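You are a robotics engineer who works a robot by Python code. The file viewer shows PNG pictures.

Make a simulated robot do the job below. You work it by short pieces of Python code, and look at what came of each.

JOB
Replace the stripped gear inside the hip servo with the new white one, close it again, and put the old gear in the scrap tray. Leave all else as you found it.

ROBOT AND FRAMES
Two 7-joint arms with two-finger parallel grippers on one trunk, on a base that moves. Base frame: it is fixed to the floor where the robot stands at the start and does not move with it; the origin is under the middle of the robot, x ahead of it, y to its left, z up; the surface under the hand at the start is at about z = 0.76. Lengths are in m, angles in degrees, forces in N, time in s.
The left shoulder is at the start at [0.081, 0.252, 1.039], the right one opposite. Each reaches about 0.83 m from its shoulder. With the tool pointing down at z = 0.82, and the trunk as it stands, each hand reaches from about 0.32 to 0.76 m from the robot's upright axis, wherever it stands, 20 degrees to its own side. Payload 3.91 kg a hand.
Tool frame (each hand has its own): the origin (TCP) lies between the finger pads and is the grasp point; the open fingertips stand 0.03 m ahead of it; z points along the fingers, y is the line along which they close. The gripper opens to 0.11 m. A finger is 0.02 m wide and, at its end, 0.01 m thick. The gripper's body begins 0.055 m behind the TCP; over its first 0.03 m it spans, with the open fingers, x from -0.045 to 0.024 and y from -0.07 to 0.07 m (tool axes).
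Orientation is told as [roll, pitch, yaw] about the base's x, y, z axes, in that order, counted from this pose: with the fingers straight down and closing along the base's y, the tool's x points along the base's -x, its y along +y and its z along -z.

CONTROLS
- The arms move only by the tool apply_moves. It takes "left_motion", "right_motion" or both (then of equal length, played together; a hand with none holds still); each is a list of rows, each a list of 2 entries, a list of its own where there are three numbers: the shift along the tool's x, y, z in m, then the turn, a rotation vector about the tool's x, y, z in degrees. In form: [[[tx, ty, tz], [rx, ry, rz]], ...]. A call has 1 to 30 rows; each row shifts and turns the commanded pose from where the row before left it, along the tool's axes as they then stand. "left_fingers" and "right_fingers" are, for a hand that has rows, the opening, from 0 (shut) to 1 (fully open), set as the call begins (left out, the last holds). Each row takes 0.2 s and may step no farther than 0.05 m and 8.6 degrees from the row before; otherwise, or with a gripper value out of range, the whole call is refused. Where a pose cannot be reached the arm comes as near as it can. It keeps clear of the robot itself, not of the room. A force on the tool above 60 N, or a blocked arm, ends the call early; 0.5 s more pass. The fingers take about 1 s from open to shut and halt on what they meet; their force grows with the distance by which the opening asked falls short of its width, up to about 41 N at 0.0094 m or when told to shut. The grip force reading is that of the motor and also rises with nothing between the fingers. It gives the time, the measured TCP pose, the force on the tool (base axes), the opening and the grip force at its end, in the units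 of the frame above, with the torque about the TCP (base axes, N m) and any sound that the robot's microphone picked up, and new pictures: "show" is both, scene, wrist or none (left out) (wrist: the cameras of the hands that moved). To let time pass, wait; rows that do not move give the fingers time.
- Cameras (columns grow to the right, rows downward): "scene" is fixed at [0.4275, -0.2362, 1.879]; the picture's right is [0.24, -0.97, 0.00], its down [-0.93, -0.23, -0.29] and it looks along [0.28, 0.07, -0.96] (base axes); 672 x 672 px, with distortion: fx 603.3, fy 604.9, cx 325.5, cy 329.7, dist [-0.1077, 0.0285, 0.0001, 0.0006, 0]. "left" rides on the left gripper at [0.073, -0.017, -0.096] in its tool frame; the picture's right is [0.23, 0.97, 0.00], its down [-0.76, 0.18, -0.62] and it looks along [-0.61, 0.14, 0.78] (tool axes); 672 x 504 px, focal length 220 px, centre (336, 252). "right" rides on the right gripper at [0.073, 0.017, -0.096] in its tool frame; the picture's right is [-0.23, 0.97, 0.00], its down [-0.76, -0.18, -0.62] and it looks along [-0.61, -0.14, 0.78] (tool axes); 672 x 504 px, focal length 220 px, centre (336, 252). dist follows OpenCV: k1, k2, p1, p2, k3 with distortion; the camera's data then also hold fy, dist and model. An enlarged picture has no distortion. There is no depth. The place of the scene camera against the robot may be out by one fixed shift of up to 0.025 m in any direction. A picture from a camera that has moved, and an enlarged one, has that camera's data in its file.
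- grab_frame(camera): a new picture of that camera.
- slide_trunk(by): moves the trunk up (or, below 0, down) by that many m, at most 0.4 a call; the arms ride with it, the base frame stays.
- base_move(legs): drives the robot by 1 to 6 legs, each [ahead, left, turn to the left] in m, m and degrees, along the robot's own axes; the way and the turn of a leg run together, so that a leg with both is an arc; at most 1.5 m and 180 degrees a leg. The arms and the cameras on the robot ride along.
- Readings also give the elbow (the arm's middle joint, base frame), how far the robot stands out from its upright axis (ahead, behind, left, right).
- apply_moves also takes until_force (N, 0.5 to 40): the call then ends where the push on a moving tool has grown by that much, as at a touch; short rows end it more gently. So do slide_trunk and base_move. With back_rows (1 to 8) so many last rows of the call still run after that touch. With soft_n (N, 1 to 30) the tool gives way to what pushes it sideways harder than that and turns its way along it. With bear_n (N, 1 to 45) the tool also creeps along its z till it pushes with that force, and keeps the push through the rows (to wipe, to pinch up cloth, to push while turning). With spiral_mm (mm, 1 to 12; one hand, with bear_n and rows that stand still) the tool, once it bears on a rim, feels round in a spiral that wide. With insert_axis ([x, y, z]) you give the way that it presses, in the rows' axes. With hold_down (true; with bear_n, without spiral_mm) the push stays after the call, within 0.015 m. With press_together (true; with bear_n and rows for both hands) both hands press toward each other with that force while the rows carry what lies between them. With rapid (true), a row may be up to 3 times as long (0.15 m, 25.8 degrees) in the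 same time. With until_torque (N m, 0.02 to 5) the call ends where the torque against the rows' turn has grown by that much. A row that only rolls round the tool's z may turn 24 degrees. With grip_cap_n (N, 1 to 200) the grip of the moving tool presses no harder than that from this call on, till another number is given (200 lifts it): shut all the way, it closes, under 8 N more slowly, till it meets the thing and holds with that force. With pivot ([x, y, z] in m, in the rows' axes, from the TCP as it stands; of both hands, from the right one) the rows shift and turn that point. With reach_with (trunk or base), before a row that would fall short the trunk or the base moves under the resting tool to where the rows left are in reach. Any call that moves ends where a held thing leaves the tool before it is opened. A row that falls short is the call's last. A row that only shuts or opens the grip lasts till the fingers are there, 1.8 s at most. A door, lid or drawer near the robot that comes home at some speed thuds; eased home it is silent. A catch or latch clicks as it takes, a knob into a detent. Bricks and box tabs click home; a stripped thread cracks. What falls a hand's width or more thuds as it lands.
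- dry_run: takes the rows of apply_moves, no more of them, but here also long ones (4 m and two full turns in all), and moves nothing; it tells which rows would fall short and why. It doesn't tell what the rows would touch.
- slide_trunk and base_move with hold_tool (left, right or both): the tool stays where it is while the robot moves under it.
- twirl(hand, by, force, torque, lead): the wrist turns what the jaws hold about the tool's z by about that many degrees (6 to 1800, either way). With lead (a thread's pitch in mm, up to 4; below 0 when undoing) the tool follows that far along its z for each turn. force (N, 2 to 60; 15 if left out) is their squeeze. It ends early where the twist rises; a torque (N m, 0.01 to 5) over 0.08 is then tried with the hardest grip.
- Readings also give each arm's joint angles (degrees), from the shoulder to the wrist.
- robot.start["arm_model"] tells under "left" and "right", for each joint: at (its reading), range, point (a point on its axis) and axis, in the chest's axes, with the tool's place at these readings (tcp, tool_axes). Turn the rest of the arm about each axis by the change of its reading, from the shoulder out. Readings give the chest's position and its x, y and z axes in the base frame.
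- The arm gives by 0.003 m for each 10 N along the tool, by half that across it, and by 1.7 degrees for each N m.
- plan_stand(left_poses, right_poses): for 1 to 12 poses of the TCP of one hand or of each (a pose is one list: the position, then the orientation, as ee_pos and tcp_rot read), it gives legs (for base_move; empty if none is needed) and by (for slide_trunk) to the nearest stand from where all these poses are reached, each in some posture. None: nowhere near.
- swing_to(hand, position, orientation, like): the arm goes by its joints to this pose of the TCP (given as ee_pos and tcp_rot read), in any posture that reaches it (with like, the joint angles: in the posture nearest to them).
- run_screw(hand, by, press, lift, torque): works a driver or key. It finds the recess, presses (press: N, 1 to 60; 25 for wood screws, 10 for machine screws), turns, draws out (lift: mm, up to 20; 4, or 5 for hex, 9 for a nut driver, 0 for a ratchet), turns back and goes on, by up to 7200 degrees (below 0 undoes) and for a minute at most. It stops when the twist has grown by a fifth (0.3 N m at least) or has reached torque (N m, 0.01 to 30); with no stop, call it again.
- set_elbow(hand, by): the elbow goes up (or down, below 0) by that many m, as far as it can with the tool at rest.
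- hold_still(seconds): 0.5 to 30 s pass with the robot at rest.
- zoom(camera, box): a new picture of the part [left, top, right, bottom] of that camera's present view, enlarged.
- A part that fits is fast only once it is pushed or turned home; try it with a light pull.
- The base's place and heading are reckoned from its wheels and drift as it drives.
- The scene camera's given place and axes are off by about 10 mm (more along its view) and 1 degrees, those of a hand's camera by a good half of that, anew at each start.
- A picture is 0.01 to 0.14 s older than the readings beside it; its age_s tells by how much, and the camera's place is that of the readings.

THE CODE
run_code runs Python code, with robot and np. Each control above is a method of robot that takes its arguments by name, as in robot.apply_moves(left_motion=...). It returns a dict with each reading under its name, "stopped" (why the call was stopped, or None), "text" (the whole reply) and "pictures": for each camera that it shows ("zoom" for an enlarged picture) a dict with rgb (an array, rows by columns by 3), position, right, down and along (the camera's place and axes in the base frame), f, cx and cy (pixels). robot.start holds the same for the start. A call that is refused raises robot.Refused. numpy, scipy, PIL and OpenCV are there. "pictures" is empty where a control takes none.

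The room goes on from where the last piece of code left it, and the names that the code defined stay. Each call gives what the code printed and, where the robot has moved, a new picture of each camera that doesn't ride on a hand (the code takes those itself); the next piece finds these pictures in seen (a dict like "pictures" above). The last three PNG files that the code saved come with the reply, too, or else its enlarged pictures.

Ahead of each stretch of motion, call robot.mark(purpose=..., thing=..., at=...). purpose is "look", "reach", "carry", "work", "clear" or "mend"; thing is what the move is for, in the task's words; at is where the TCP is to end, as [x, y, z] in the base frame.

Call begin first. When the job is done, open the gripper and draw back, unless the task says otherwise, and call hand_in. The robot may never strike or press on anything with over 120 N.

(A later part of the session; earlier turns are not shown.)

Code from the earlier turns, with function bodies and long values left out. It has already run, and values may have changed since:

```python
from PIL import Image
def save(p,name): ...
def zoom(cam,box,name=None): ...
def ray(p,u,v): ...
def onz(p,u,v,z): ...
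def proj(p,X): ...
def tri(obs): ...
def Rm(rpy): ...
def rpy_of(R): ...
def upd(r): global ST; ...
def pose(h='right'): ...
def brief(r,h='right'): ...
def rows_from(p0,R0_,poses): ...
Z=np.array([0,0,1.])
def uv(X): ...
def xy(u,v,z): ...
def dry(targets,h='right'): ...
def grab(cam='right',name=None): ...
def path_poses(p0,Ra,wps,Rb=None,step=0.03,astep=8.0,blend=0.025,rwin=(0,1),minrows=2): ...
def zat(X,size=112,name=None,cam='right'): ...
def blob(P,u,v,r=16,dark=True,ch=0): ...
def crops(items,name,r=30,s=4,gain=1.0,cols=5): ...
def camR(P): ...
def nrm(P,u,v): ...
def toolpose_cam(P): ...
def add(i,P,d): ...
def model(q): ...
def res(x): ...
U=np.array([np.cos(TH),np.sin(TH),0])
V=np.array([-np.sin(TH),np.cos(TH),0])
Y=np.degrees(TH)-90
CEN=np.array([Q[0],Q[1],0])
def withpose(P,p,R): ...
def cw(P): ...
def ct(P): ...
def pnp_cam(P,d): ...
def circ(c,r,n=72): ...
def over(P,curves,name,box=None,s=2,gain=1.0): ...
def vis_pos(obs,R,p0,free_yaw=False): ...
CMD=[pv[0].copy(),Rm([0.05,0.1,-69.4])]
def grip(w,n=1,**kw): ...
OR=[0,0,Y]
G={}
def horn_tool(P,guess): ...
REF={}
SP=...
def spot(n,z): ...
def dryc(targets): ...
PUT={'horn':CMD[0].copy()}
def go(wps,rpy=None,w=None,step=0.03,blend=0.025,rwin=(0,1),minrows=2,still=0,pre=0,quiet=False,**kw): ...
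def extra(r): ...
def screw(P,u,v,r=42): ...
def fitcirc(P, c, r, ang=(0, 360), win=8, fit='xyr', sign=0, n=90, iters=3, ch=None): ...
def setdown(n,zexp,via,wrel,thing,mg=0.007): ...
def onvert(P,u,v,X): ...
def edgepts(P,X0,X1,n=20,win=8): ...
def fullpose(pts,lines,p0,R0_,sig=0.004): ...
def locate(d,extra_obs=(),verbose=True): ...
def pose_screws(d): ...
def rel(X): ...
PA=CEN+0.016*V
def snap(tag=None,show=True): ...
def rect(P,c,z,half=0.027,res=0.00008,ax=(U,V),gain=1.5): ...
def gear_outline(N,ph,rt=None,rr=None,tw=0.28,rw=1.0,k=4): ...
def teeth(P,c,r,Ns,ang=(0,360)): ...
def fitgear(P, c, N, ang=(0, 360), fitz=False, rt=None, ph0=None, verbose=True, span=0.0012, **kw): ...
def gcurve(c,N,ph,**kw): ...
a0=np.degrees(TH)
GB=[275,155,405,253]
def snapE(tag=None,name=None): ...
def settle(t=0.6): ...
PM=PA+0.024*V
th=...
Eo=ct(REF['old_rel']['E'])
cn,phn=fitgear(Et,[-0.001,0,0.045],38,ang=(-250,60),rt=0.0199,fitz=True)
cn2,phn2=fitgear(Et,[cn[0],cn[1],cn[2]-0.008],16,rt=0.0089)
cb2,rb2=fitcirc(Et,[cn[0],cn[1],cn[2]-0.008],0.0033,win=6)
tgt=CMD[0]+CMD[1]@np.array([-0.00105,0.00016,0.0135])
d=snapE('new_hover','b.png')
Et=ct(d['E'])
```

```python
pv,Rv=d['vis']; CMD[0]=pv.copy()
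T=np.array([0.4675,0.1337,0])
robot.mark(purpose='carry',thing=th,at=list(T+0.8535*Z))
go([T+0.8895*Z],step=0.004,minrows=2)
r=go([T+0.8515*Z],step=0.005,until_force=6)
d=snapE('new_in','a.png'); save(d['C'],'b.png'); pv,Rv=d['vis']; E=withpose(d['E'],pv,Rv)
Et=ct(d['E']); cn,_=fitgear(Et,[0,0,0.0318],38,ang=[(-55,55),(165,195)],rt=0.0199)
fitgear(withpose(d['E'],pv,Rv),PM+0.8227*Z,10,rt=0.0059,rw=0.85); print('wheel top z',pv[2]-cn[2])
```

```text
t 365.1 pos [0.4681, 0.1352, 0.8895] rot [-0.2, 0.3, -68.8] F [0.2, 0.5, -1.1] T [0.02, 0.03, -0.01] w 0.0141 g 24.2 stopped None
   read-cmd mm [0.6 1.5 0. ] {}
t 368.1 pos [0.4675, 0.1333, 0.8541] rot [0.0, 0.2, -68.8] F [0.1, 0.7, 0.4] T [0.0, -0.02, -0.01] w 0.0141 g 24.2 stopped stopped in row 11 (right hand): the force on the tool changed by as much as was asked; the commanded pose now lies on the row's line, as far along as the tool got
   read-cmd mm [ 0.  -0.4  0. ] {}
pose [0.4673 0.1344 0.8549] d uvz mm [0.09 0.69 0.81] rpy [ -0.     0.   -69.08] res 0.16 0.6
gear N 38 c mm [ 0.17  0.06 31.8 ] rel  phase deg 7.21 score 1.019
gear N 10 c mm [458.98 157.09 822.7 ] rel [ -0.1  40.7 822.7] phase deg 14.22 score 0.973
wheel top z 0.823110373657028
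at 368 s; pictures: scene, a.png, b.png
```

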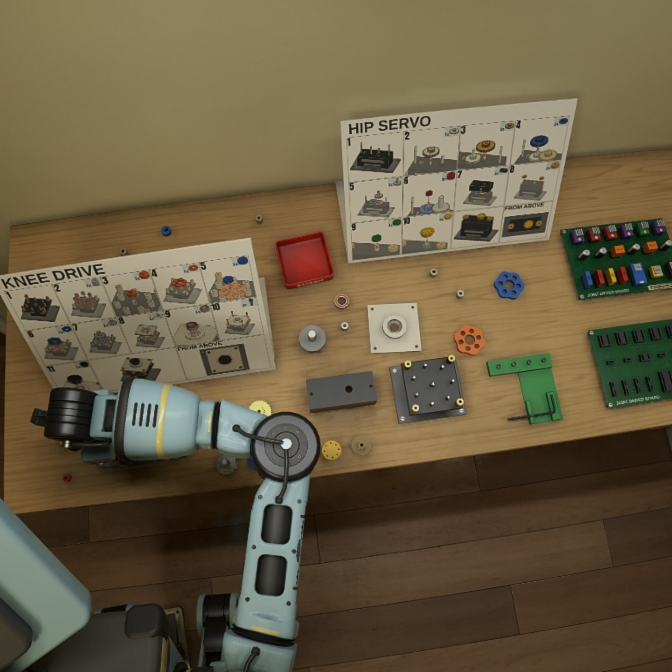

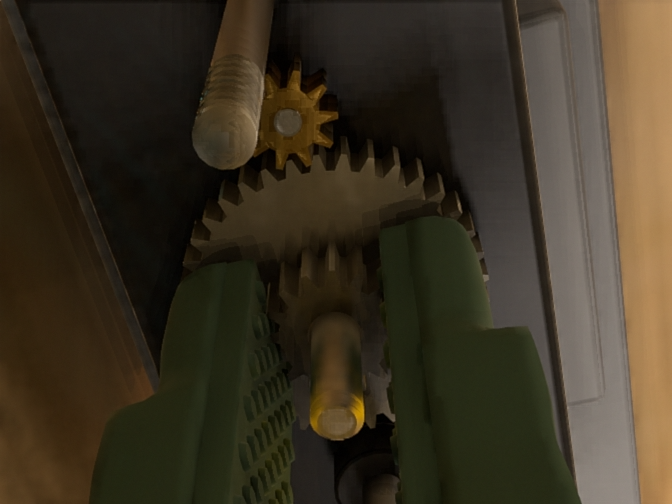

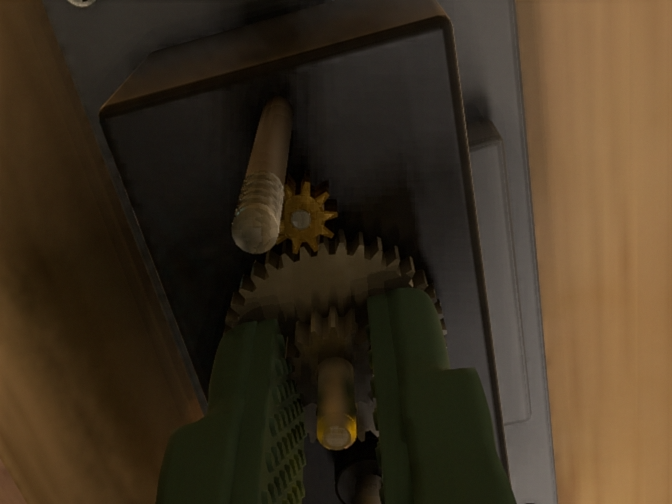

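```python
robot.mark(purpose='clear',thing=th,at=list(CMD[0]+0.06*Z))
grip(0.032)
d=snapE('new_rel','a.png'); pv,Rv=d['vis']; E=withpose(d['E'],pv,Rv)
def seatcheck(d,axis,zw,N,ang,rt,zp=None,Np=None):
    pv,Rv=d['vis']; E=withpose(d['E'],pv,Rv)
    c,ph=fitgear(E,axis+zw*Z,N,ang=ang,rt=rt)
    return c,ph
c,phW=seatcheck(d,PA,0.8217,38,(a0+45,a0+135),0.0199); c2,phWp=fitgear(E,PA+0.8297*Z,16,ang=(a0-30,a0+210),rt=0.0089); cp,_=fitcirc(E,PA+0.849*Z,0.0018,sign=-1,win=5); print(rel(cp))
for k in('old_pre','old_on','new_in'):
    cp,_=fitcirc(withpose(REF[k]['E'],*REF[k]['vis']),PA+0.849*Z,0.0018,sign=-1,win=5); print(k,rel(cp))
Image.fromarray(np.hstack([rect(E,PA,0.8217,0.032,0.0001,gain=1.9),rect(withpose(REF['old_pre']['E'],*REF['old_pre']['vis']),PA,0.8217,0.032,0.0001,gain=1.9)])).save('b.png')
```

```text
t 368.7 pos [0.4675, 0.1333, 0.8541] rot [0.0, 0.2, -68.8] F [-0.3, 0.2, 0.2] T [0.0, 0.01, 0.01] w 0.032 g 0.0 stopped None
   read-cmd mm [ 0.  -0.4  0. ] {'right_mean force': [-0.06, 0.32, 0.27]}
pose [0.4673 0.1344 0.8548] d uvz mm [0.04 0.7  0.7 ] rpy [ -0.     0.   -69.07] res 0.17 0.7
gear N 38 c mm [467.38 133.97 821.7 ] rel [ -0.5  16.1 821.7] phase deg 9.02 score 1.128
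gear N 16 c mm [467.44 133.89 829.7 ] rel [ -0.5  16.  829.7] phase deg 9.78 score 0.749
circle mm [468.04 133.95 849.  ] r 2.16 med res mm 0.085
[  0.1  15.8 849. ]
circle mm [468.17 133.85 849.  ] r 2.12 med res mm 0.064
old_pre [  0.2  15.7 849. ]
circle mm [467.55 133.77 849.  ] r 2.24 med res mm 0.064
old_on [ -0.4  15.8 849. ]
circle mm [467.93 133.81 849.  ] r 2.18 med res mm 0.095
new_in [ -0.   15.7 849. ]
at 369 s; pictures: scene, a.png, b.png
```

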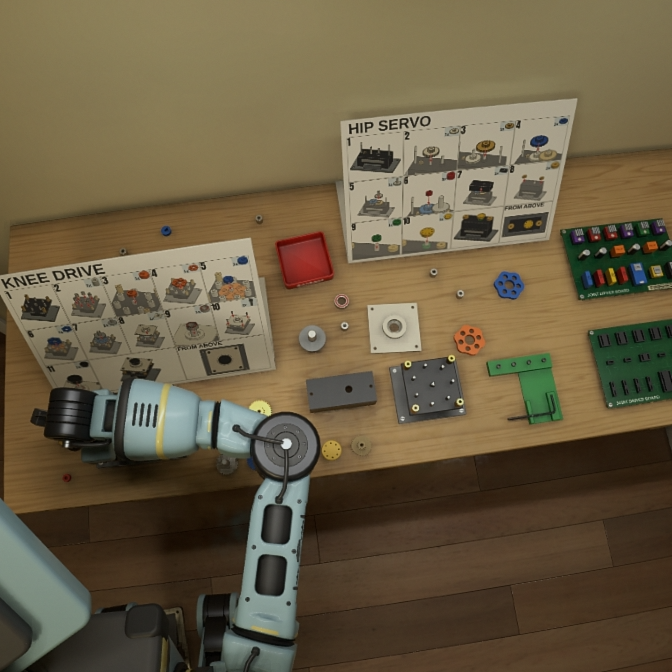

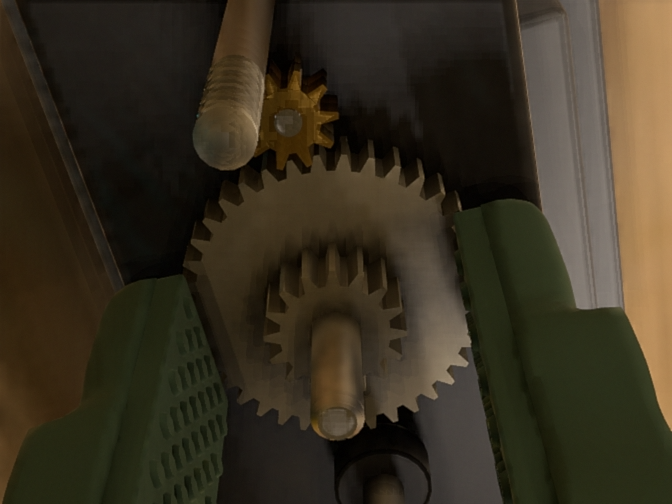

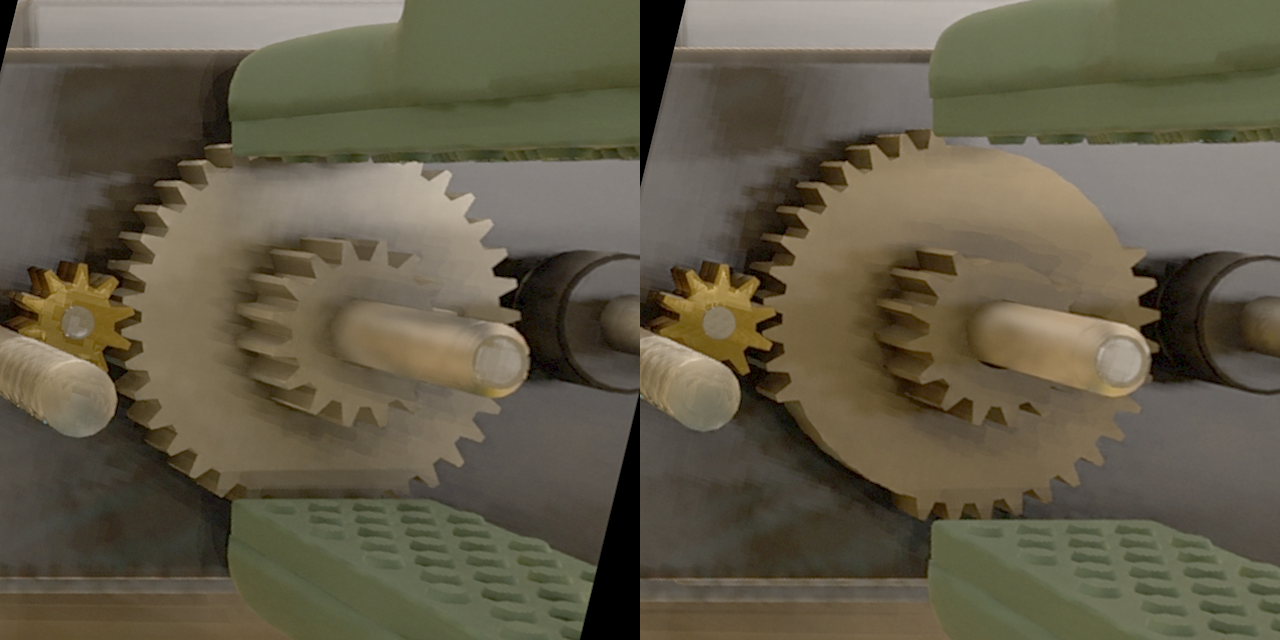

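```python
CMD[0]=pv.copy()
AX=dict(A=CEN-0.00042*U+0.0160*V,B=CEN-0.00038*U-0.0142*V)
def fmesh(dirdeg,ph,N): return ((dirdeg-np.degrees(ph))/(360/N))%1
def want_phit(f1,N,side):
    # tool-frame phase (deg) that the held wheel needs at the nominal yaw; side=+1: it meshes toward +V (tool +x)
    f2=(0.45-f1)%1; return (f2*360/N+(0 if side>0 else 180))%(360/N)
def wrap(a,p): return (a+p/2)%p-p/2
f1=fmesh(a0-90,phWp,16); wp=want_phit(f1,44,1); print(f1,wp)
_,phb=fitgear(ct(REF['brass_rel']['E']),[-0.0005,0,0.0327],44,ang=[(-55,55),(150,210)],rt=0.0229,fitz=True)
dy=wrap(wp-np.degrees(phb),360/44); print('yaw off',dy)
th='brass gear of the hip servo'
robot.mark(purpose='reach',thing=th,at=list(PUT['brass']))
go([CMD[0]*[1,1,0]+0.915*Z,xy(0.49,-0.17,0.92),spot('brass',0.885),PUT['brass']+0.007*Z],[0,0,Y+dy],step=0.04,blend=[0.018,0.04,0.045],rwin=(0.2,0.9)); brief(settle(0.5))
d=snapE('brass_pre2','a.png'); cg,phg=fitgear(ct(d['E']),[-0.0005,0,0.039],44,ang=[(-60,55),(140,220)],rt=0.0229,fitz=True,span=0.002)
over(ct(d['E']),[gcurve(cg,44,phg,rt=.0229)],'b.png',box=(150,60,520,440),s=2.4,gain=1.4)
```

```text
0.49366668827826254 7.824545277723306
gear N 44 c mm [-0.27  0.06 32.02] rel  phase deg 5.91 score 1.013
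yaw off 1.9154315402340778
t 371.7 pos [0.5762, -0.0869, 0.8032] rot [0.2, 0.2, -66.9] F [0.1, -0.5, 0.2] T [0.0, -0.03, -0.02] w 0.032 g 0.0 stopped None
   read-cmd mm [ 2.8 -0.7 -2.3] {}
t 372.2 pos [0.576, -0.087, 0.8033] rot [0.2, 0.2, -66.9] F [0.3, -0.3, -0.5] T [0.02, 0.01, -0.01] w 0.032 g 0.1 stopped None
gear N 44 c mm [ 1.02  1.08 38.09] rel  phase deg 7.86 score 1.022
at 372 s; pictures: scene, a.png, b.png
```

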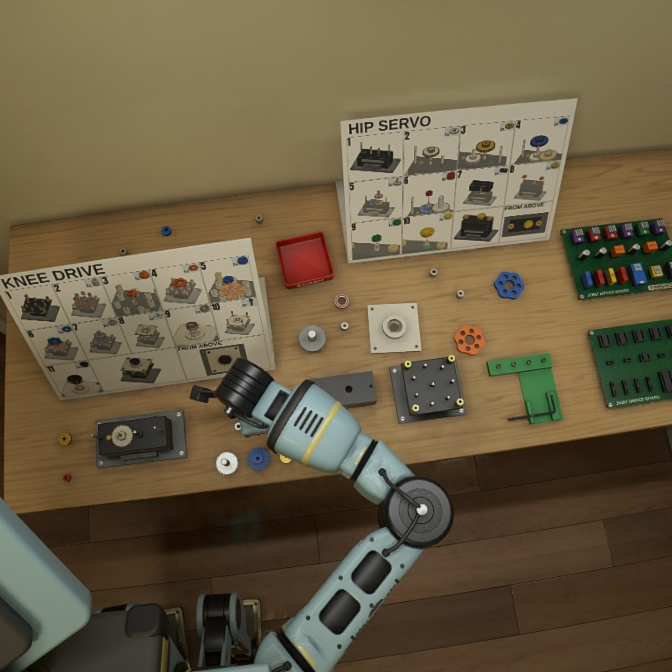

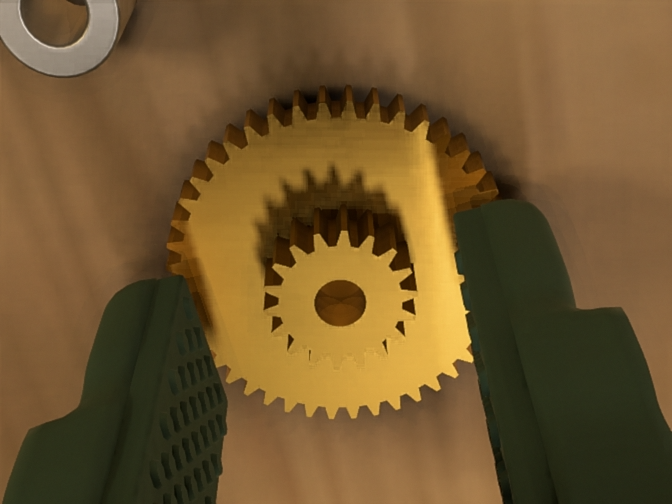

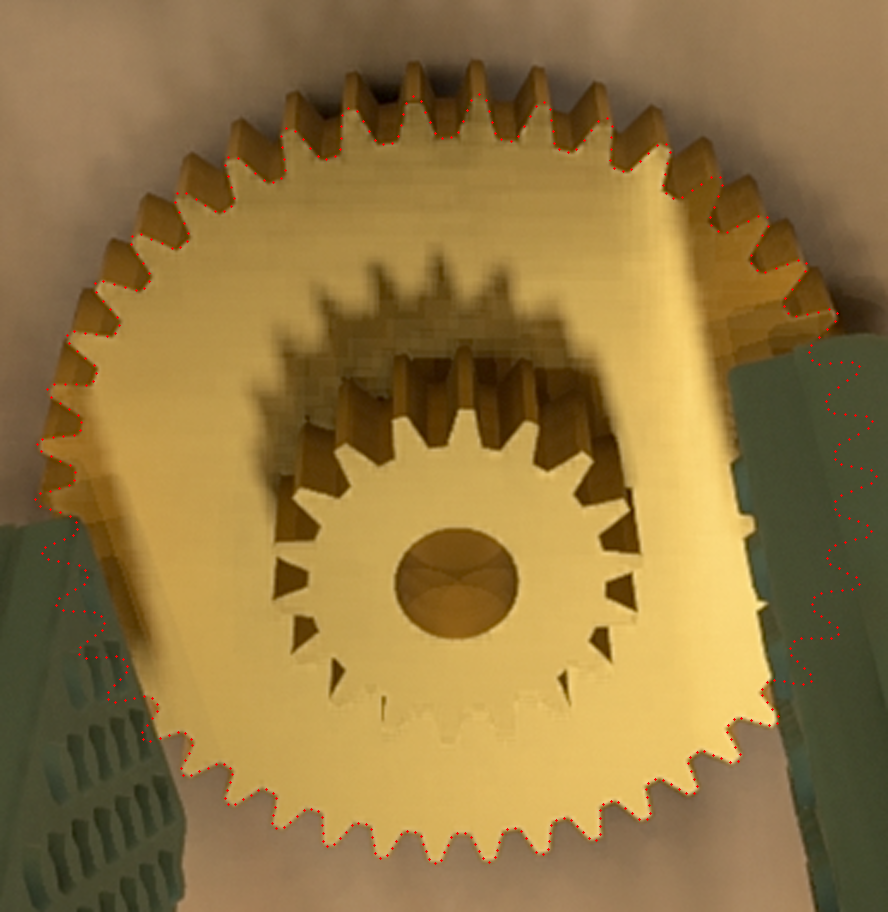

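```python
BIAS=np.array([-0.0003,0,0.0007])
def inhand(d,N,rt,z0=0.0318,ang=[(-55,55),(165,195)]):
    c,ph=fitgear(ct(d['E']),[0,0,z0],N,ang=ang,rt=rt,fitz=True); return c+BIAS,ph
tgt=CMD[0]+CMD[1]@(cg+BIAS-[0,0,0.0323])
go([tgt],step=0.005,still=1)
grip(0.0,grip_cap_n=25)
d=snapE('brass_on2','a.png'); ih,ph=inhand(d,44,0.0229)
robot.mark(purpose='carry',thing=th,at=list(AX['B']+0.861*Z))
go([tgt+0.10*Z,xy(0.49,-0.16,0.925),AX['B']+0.922*Z,AX['B']+0.892*Z],OR,step=0.04,blend=[0.045,0.03,0.02]); brief(settle())
d=snapE('brass_hover','b.png'); save(d['C'],'c.png'); ih2,ph=inhand(d,44,0.0229); print(ih,ih2)
```

```text
t 372.9 pos [0.5758, -0.0836, 0.797] rot [0.1, 0.2, -66.9] F [0.1, -0.8, 0.1] T [0.03, 0.01, -0.01] w 0.032 g 0.0 stopped None
   read-cmd mm [ 1.6  1.5 -2. ] {}
t 374.1 pos [0.5758, -0.0836, 0.7971] rot [0.1, 0.2, -66.9] F [0.3, 0.6, -0.1] T [0.04, 0.0, -0.04] w 0.0165 g 23.0 stopped None
   read-cmd mm [ 1.6  1.5 -1.9] {'right_mean force': [0.13, 0.08, 0.19]}
gear N 44 c mm [-0.18  0.05 31.86] rel  phase deg 7.67 score 0.841
t 377.0 pos [0.48, 0.1051, 0.8919] rot [0.0, 0.0, -68.8] F [0.3, 0.5, -0.8] T [0.01, 0.0, 0.01] w 0.0165 g 23.6 stopped None
   read-cmd mm [ 1.7 -0.6 -0.1] {}
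t 377.6 pos [0.48, 0.1051, 0.8916] rot [0.0, 0.0, -68.8] F [-0.7, -0.2, -1.7] T [0.02, -0.02, 0.02] w 0.0165 g 23.1 stopped None
pose [0.4782 0.1041 0.892 ] d uvz mm [-0.68 -1.45 -0.05] rpy [  0.01  -0.   -69.03] res 0.31 1.7
gear N 44 c mm [-0.16  0.02 31.81] rel  phase deg 7.76 score 0.698
[-0.0005  0.0001  0.0326] [-0.0005  0.      0.0325]
at 378 s; pictures: scene, a.png, b.png, c.png
```

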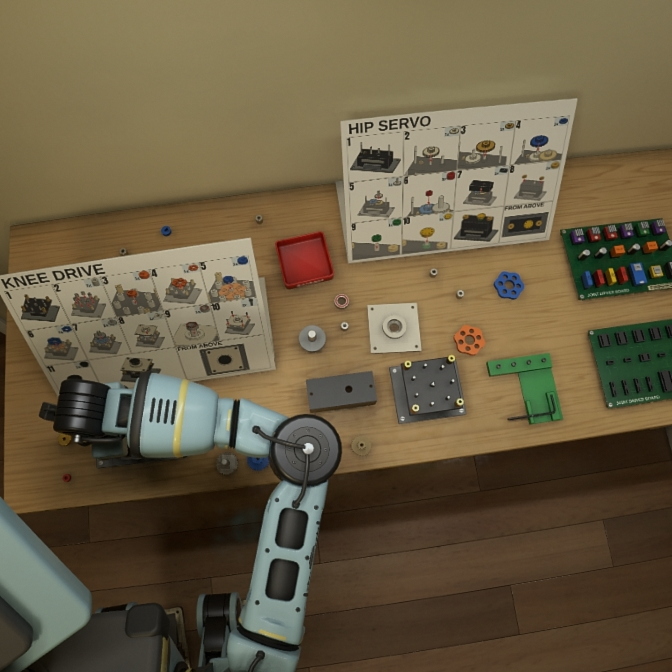

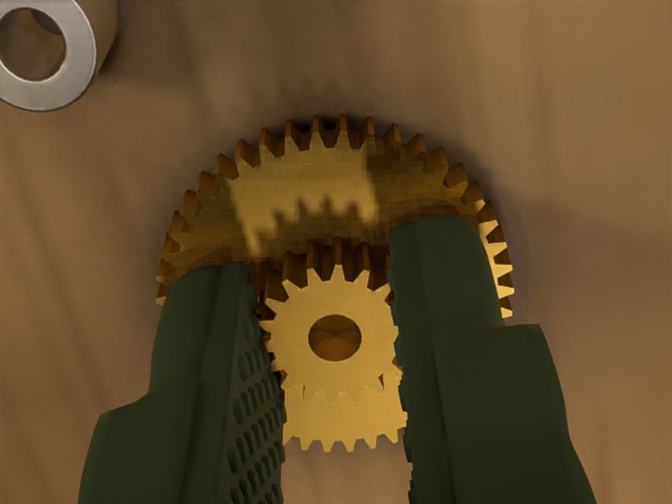

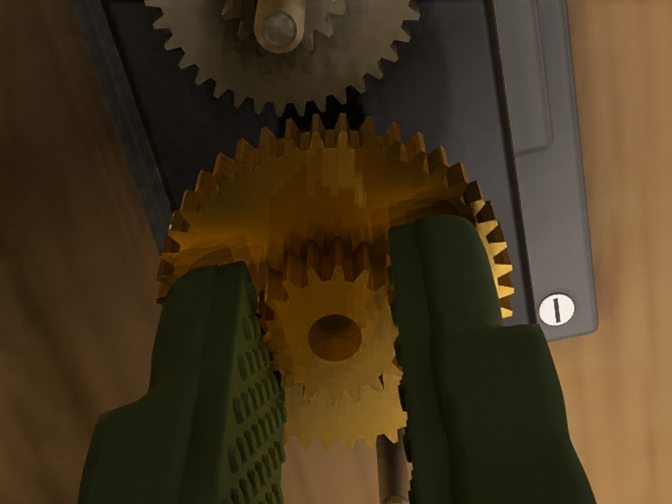

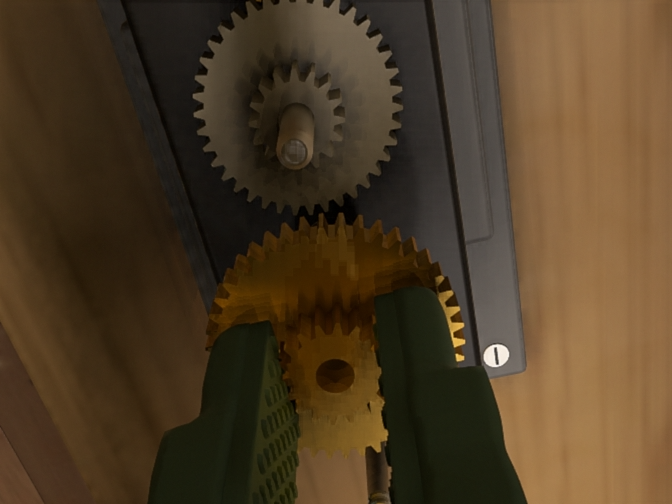

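```python
def insert(axis,ih,z_above,z_seat,tag,force=6,tol=0.0007):
    pv=REF[tag+'_hover']['vis'][0]; CMD[0]=pv.copy()
    T=axis-(CMD[1]@np.array([ih[0],ih[1],0])); T[2]=0
    go([T+z_above*Z],step=0.004,minrows=2,still=1)
    d=snapE(tag+'_above'); e=(T-d['vis'][0])*[1,1,0]; print('xy err mm',(uv(e)*1e3).round(2))
    if np.linalg.norm(e)>0.002: print('too far off'); return None
    CMD[0]=d['vis'][0].copy()
    if np.linalg.norm(e)>tol: r=go([T+(CMD[0][2]-0.002)*Z,T+(z_seat-0.002)*Z],step=0.005,blend=0.001,until_force=force)
    else: r=go([CMD[0]*[1,1,0]+0.7*e+(CMD[0][2]-0.002)*Z,T+(z_seat-0.002)*Z],step=0.005,blend=0.001,until_force=force)
    d=snapE(tag+'_in','a.png'); print('height over seat mm',round((d['vis'][0][2]-z_seat)*1e3,2)); return d
d=insert(AX['B'],ih2,0.8875,0.8287+ih2[2],'brass'); save(d['C'],'b.png'); inhand(d,44,0.0229)
```

```text
t 378.3 pos [0.4783, 0.1072, 0.8878] rot [0.0, 0.0, -68.8] F [-1.2, 0.2, -0.4] T [-0.04, 0.04, -0.02] w 0.0165 g 22.9 stopped None
   read-cmd mm [0.2 1.1 0.3] {}
pose [0.4792 0.1073 0.8875] d uvz mm [1.45 0.67 0.05] rpy [  0.    -0.   -69.02] res 0.31 1.8
xy err mm [-1.45 -0.67 -0.  ]
t 380.4 pos [0.4793, 0.1083, 0.8609] rot [0.0, 0.0, -68.8] F [0.1, -0.6, 4.4] T [-0.03, -0.01, 0.01] w 0.0165 g 23.2 stopped None
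   read-cmd mm [1.2 2.2 1.7] {}
pose [0.478  0.1064 0.8612] d uvz mm [-0.03  0.3   1.99] rpy [  0.01  -0.   -68.99] res 0.29 2.0
height over seat mm -0.01
gear N 44 c mm [-0.08  0.07 31.6 ] rel  phase deg 7.66 score 0.796
at 380 s; pictures: scene, a.png, b.png
```

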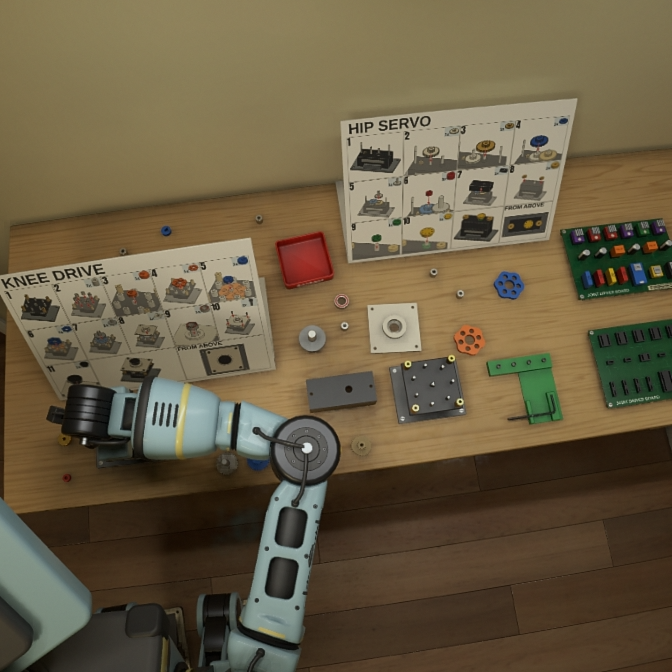

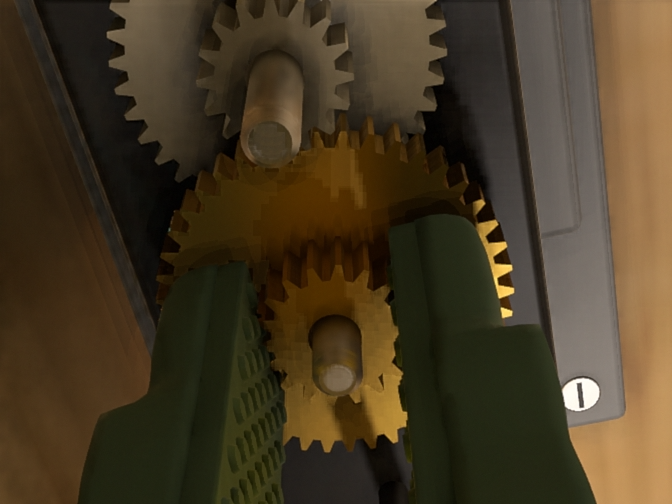

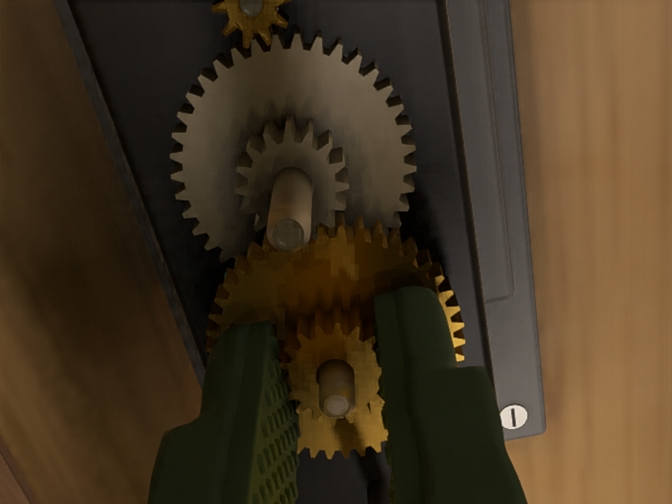

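```python
robot.mark(purpose='clear',thing=th,at=list(CMD[0]+0.055*Z))
grip(0.034)
d=snapE('brass_rel2','c.png'); E=withpose(d['E'],*d['vis'])
fitgear(E,AX['B']+0.8287*Z,44,ang=[(a0+45,a0+135),(a0+240,a0+300)],rt=0.0229); c2,phBp=fitgear(E,AX['B']+0.8367*Z,18,ang=(a0-20,a0+200),rt=0.0099)
f1=fmesh(a0+90,phBp,18); wp=want_phit(f1,42,-1); print(f1,wp)
_,phb=fitgear(ct(REF['blue_rel']['E']),[0.001,0,0.033],42,ang=[(-55,55),(150,210)],rt=0.0219,fitz=True)
dy=wrap(wp-np.degrees(phb),360/42); print('yaw off',dy)
th='blue gear of the hip servo'
robot.mark(purpose='reach',thing=th,at=list(PUT['blue']))
go([CMD[0]*[1,1,0]+0.918*Z,xy(0.45,-0.17,0.92),spot('blue',0.885),PUT['blue']+0.007*Z],[0,0,Y+dy],step=0.04,blend=[0.018,0.04,0.045],rwin=(0.2,0.9)); brief(settle(0.5))
d=snapE('blue_pre2','a.png'); cg,phg=fitgear(ct(d['E']),[0.0005,0,0.039],42,ang=[(-60,55),(140,220)],rt=0.0219,fitz=True,span=0.0024)
over(ct(d['E']),[gcurve(cg,42,phg,rt=.0219)],'b.png',box=(150,60,520,440),s=2.4,gain=1.6)
```

```text
t 381.4 pos [0.4793, 0.1082, 0.8608] rot [0.0, 0.0, -68.8] F [0.1, 0.6, 0.2] T [0.02, 0.01, 0.02] w 0.0342 g 0.0 stopped None
   read-cmd mm [1.2 2.1 1.6] {'right_mean force': [-0.07, 0.53, 0.17]}
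pose [0.4778 0.1063 0.8612] d uvz mm [-0.18  0.26  1.95] rpy [  0.01  -0.   -68.99] res 0.29 2.1
gear N 44 c mm [478.08 105.85 828.7 ] rel [ -0.5 -14.  828.7] phase deg 5.22 score 0.837
gear N 18 c mm [478.03 105.9  836.7 ] rel [ -0.5 -13.9 836.7] phase deg 15.21 score 0.839
0.7842477342405321 5.706447992224019
gear N 42 c mm [ 1.67  0.02 32.69] rel  phase deg 6.39 score 0.935
yaw off -0.6873162824746268
t 384.2 pos [0.4916, -0.1083, 0.8042] rot [0.0, 0.2, -69.6] F [-1.5, -0.1, 0.3] T [0.01, -0.01, -0.01] w 0.0342 g 0.1 stopped None
   read-cmd mm [ 1.1 -1.2 -1.9] {}
t 384.7 pos [0.4916, -0.1084, 0.8046] rot [0.0, 0.2, -69.6] F [0.4, 0.3, -0.7] T [-0.02, 0.0, 0.03] w 0.0342 g 0.1 stopped None
gear N 42 c mm [ 2.43  1.24 38.24] rel  phase deg 5.62 score 0.896
at 385 s; pictures: scene, c.png, a.png, b.png
```

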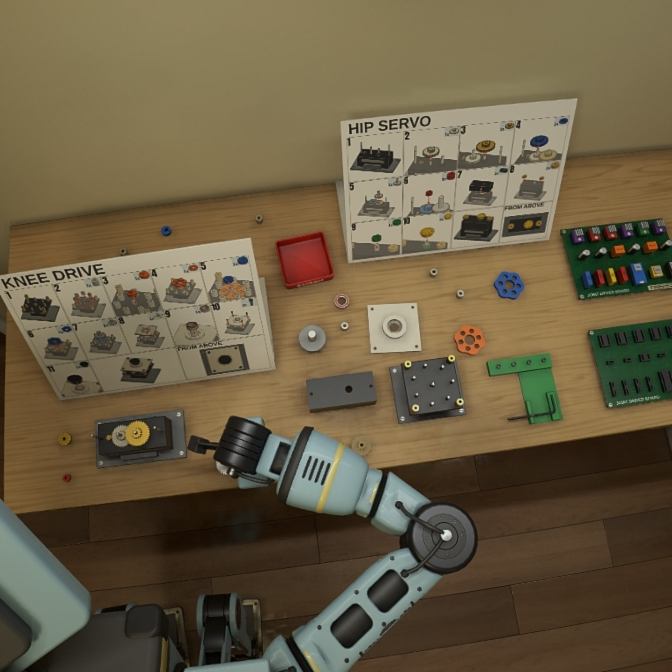

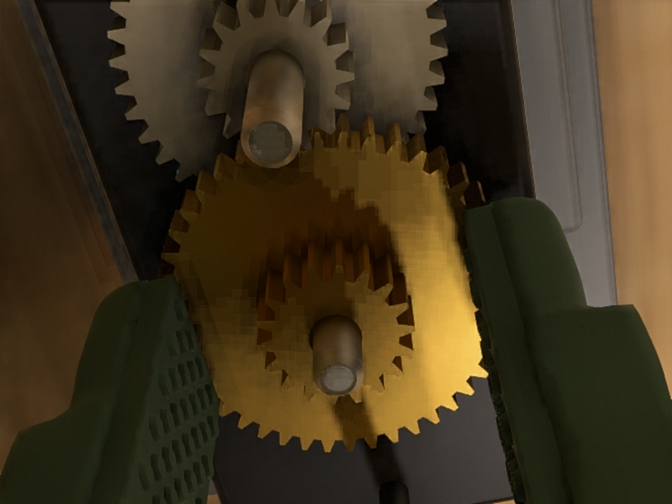

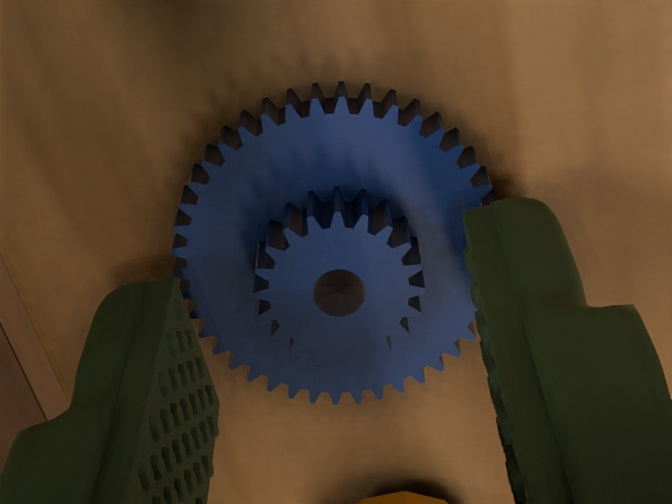

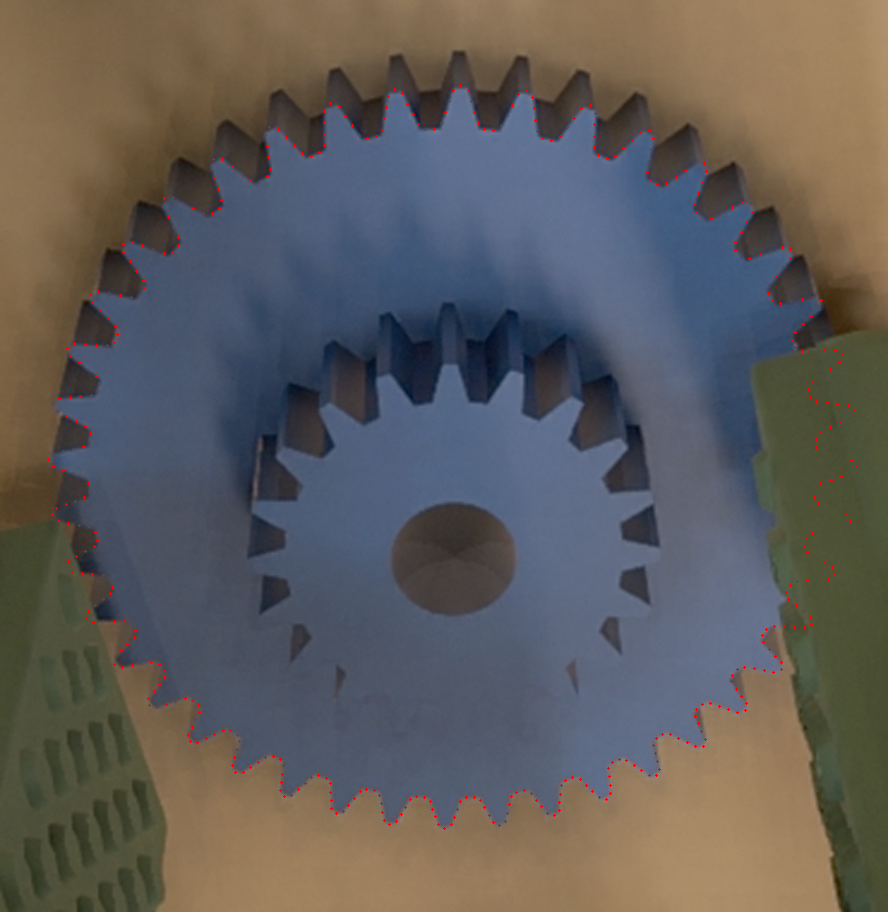

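```python
tgt=CMD[0]+CMD[1]@((cg+BIAS-[0,0,0.0325])*[0.85,0.85,1])
go([tgt],step=0.005,still=1)
grip(0.0,grip_cap_n=25)
d=snapE('blue_on2','a.png'); ih,ph=inhand(d,42,0.0219)
T=AX['A']-Rm(OR)@np.array([ih[0],ih[1],0])
robot.mark(purpose='carry',thing=th,at=list(T+0.868*Z))
go([tgt+0.10*Z,xy(0.46,-0.16,0.927),T+0.925*Z,T+0.8925*Z],OR,step=0.035,blend=[0.045,0.03,0.02]); brief(settle(0.8))
d=snapE('blue_hover','b.png'); save(d['C'],'c.png'); ih2,ph=inhand(d,42,0.0219); print(ih,ih2)
```

```text
t 385.5 pos [0.4918, -0.1051, 0.7987] rot [0.0, 0.2, -69.6] F [-1.0, -1.4, -0.1] T [0.0, 0.01, -0.03] w 0.0342 g 0.0 stopped None
   read-cmd mm [ 1. -0. -1.] {}
t 386.5 pos [0.4918, -0.1052, 0.7987] rot [0.0, 0.2, -69.6] F [0.3, -0.4, 0.1] T [0.0, 0.0, -0.03] w 0.0183 g 23.1 stopped None
   read-cmd mm [ 1.  -0.1 -1. ] {'right_mean force': [-0.02, -0.19, 0.34]}
gear N 42 c mm [ 0.63  0.06 32.21] rel  phase deg 5.68 score 0.942
t 389.9 pos [0.4684, 0.1342, 0.8919] rot [0.0, 0.2, -69.1] F [0.5, 0.1, 0.9] T [0.0, 0.0, 0.02] w 0.0183 g 23.6 stopped None
   read-cmd mm [ 0.9  0.6 -0.6] {}
t 390.7 pos [0.4684, 0.1341, 0.892] rot [0.0, 0.2, -69.1] F [-0.1, -0.3, -0.4] T [0.0, 0.02, -0.01] w 0.0183 g 23.3 stopped None
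pose [0.4678 0.1333 0.892 ] d uvz mm [ 0.17 -0.39 -0.52] rpy [  0.     0.   -69.12] res 0.07 0.2
gear N 42 c mm [ 0.37 -0.01 32.76] rel  phase deg 5.63 score 0.807
[0.0003 0.0001 0.0329] [ 0.0001 -0.      0.0335]
at 391 s; pictures: scene, a.png, b.png, c.png
```

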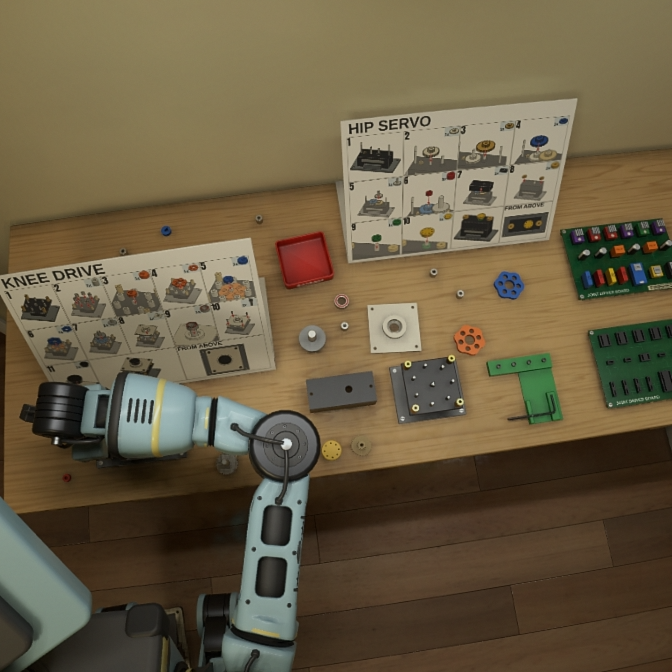

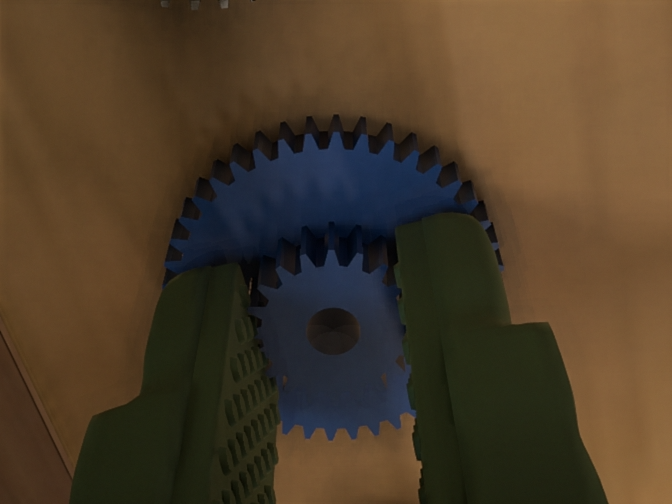

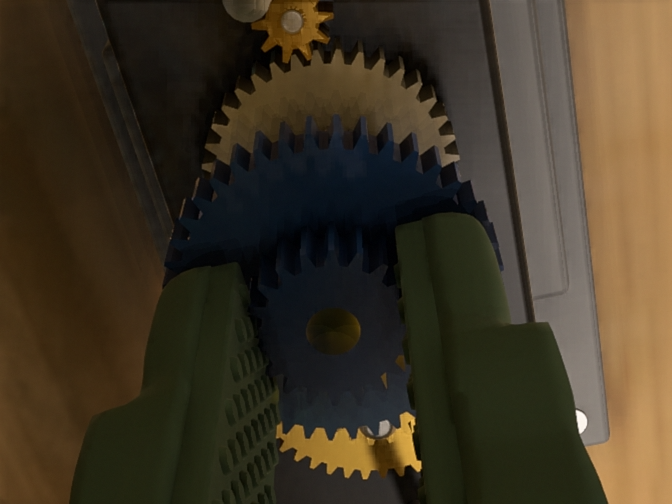

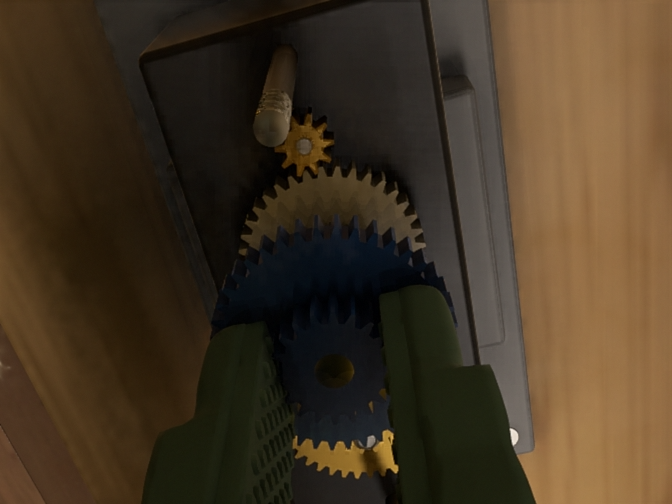

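```python
def insert(T,z_seat,tag,force=6,gain=0.6,over_=0.002,step=0.005):
    pv=REF[tag+'_hover']['vis'][0]; e=(T-pv)*[1,1,0]; print('xy err mm',(uv(e)*1e3).round(2))
    p=CMD[0]+gain*e; dz=pv[2]-CMD[0][2]
    r=go([p-0.0025*Z,p*[1,1,0]+(z_seat-dz-over_)*Z],step=step,blend=0.001,until_force=force)
    d=snapE(tag+'_in','a.png'); print('height over seat mm',round((d['vis'][0][2]-z_seat)*1e3,2)); return d
d=insert(T,0.8357+0.0331,'blue'); save(d['C'],'b.png'); inhand(d,42,0.0219)
```

```text
xy err mm [-0.17  0.39 -0.  ]
t 392.5 pos [0.4676, 0.1344, 0.8671] rot [0.0, 0.2, -69.1] F [-0.4, -0.1, 2.3] T [-0.02, 0.01, 0.0] w 0.0183 g 23.6 stopped None
   read-cmd mm [ 0.2  0.6 -0.2] {}
pose [0.4677 0.1338 0.8686] d uvz mm [ 0.37 -0.1   1.25] rpy [  0.     0.   -69.13] res 0.12 0.4
height over seat mm -0.23
gear N 42 c mm [ 1.07  0.2  31.26] rel  phase deg 5.66 score 0.912
at 393 s; pictures: scene, a.png, b.png
```

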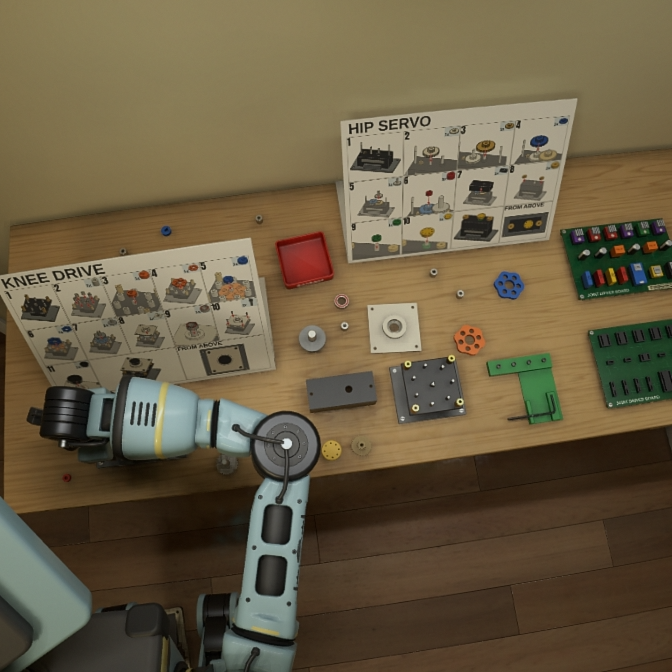

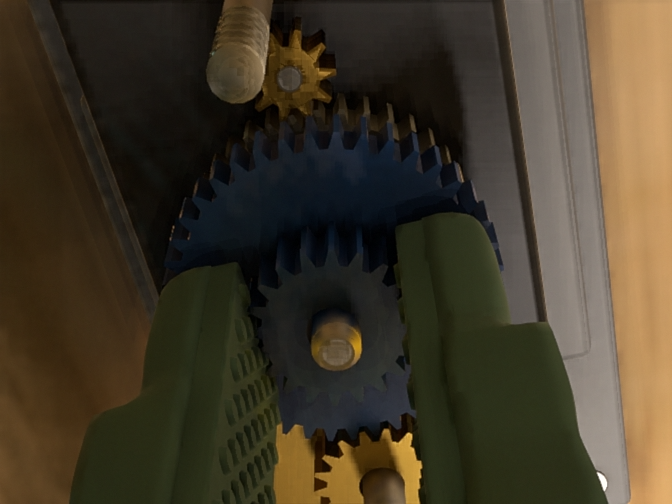

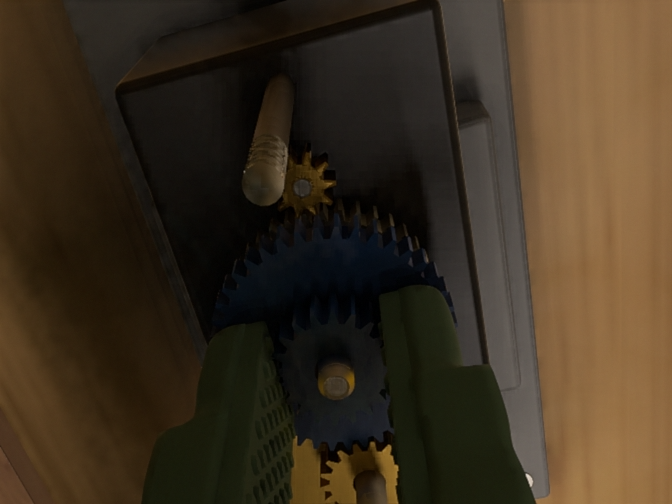

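```python
robot.mark(purpose='clear',thing=th,at=list(CMD[0]+0.05*Z))
grip(0.034)
d=snapE('blue_rel2','c.png'); E=withpose(d['E'],*d['vis'])
fitgear(E,AX['A']+0.8357*Z,42,ang=[(a0+45,a0+135),(a0+240,a0+300)],rt=0.0219); c2,phLp=fitgear(E,AX['A']+0.8438*Z,20,ang=(a0-20,a0+200),rt=0.0109)
f1=fmesh(a0-90,phLp,20); wp=want_phit(f1,40,1); print(f1,wp)
oref,_=fitgear(ct(REF['out_on']['E']),[-0.0005,0,0.0444],40,ang=[(-70,70)],rt=0.0209)
orel,phb=fitgear(ct(REF['out_rel']['E']),[-0.0005,0,0.0444],40,ang=[(-70,70)],rt=0.0209)
print('axis of output gear when seated',rel(np.array([0.4782,0.107,0])+Rm([0,0,-68.9])@oref))
dy=wrap(wp-np.degrees(phb),360/40); print('yaw off',dy)
th='output gear of the hip servo'
robot.mark(purpose='reach',thing=th,at=list(PUT['out']))
go([CMD[0]*[1,1,0]+0.918*Z,xy(0.44,-0.15,0.92),spot('out',0.895),PUT['out']+0.007*Z],[0,0,Y+dy],step=0.04,blend=[0.018,0.03,0.035],rwin=(0.2,0.9)); brief(settle(0.5))
d=snapE('out_pre2','a.png'); cg,phg=fitgear(ct(d['E']),[0.0,0,0.051],40,ang=[(-80,70),(170,230)],rt=0.0209,fitz=True,span=0.0024)
over(ct(d['E']),[gcurve(cg,40,phg,rt=.0209)],'b.png',box=(150,30,520,440),s=2.4,gain=1.2)
```

```text
t 393.1 pos [0.468, 0.1332, 0.8659] rot [0.0, 0.2, -69.1] F [-0.3, -0.2, -0.5] T [0.0, 0.03, -0.01] w 0.034 g 0.1 stopped None
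   read-cmd mm [ 0.6 -0.6 -1.4] {'right_mean force': [0.35, -0.22, 0.97]}
pose [0.4673 0.1337 0.8664] d uvz mm [-0.06 -0.07 -0.9 ] rpy [  0.     0.   -69.12] res 0.07 0.2
gear N 42 c mm [467.6  134.02 835.7 ] rel [ -0.3  16.  835.7] phase deg 2.46 score 0.875
gear N 20 c mm [467.58 134.12 843.8 ] rel [ -0.2  16.1 843.8] phase deg 8.91 score 1.005
0.6657271836121392 7.058455347490747
gear N 40 c mm [-1.51 -0.18 44.4 ] rel  phase deg 6.35 score 1.139
gear N 40 c mm [-1.47 -0.08 44.4 ] rel  phase deg 6.35 score 1.064
axis of output gear when seated [ -0.2 -14.5 -44.4]
yaw off 0.7081197281651042
t 395.7 pos [0.4695, -0.0501, 0.8155] rot [0.0, 0.1, -68.3] F [0.1, 0.6, -0.3] T [-0.04, 0.03, 0.01] w 0.034 g 0.1 stopped None
   read-cmd mm [ 0.4  1.  -1.1] {}
t 396.2 pos [0.4694, -0.05, 0.816] rot [0.1, 0.1, -68.3] F [0.5, -0.1, 0.5] T [0.0, -0.02, 0.0] w 0.034 g 0.1 stopped None
gear N 40 c mm [-1.79  0.33 49.12] rel  phase deg 6.97 score 0.915
at 396 s; pictures: scene, c.png, a.png, b.png
```

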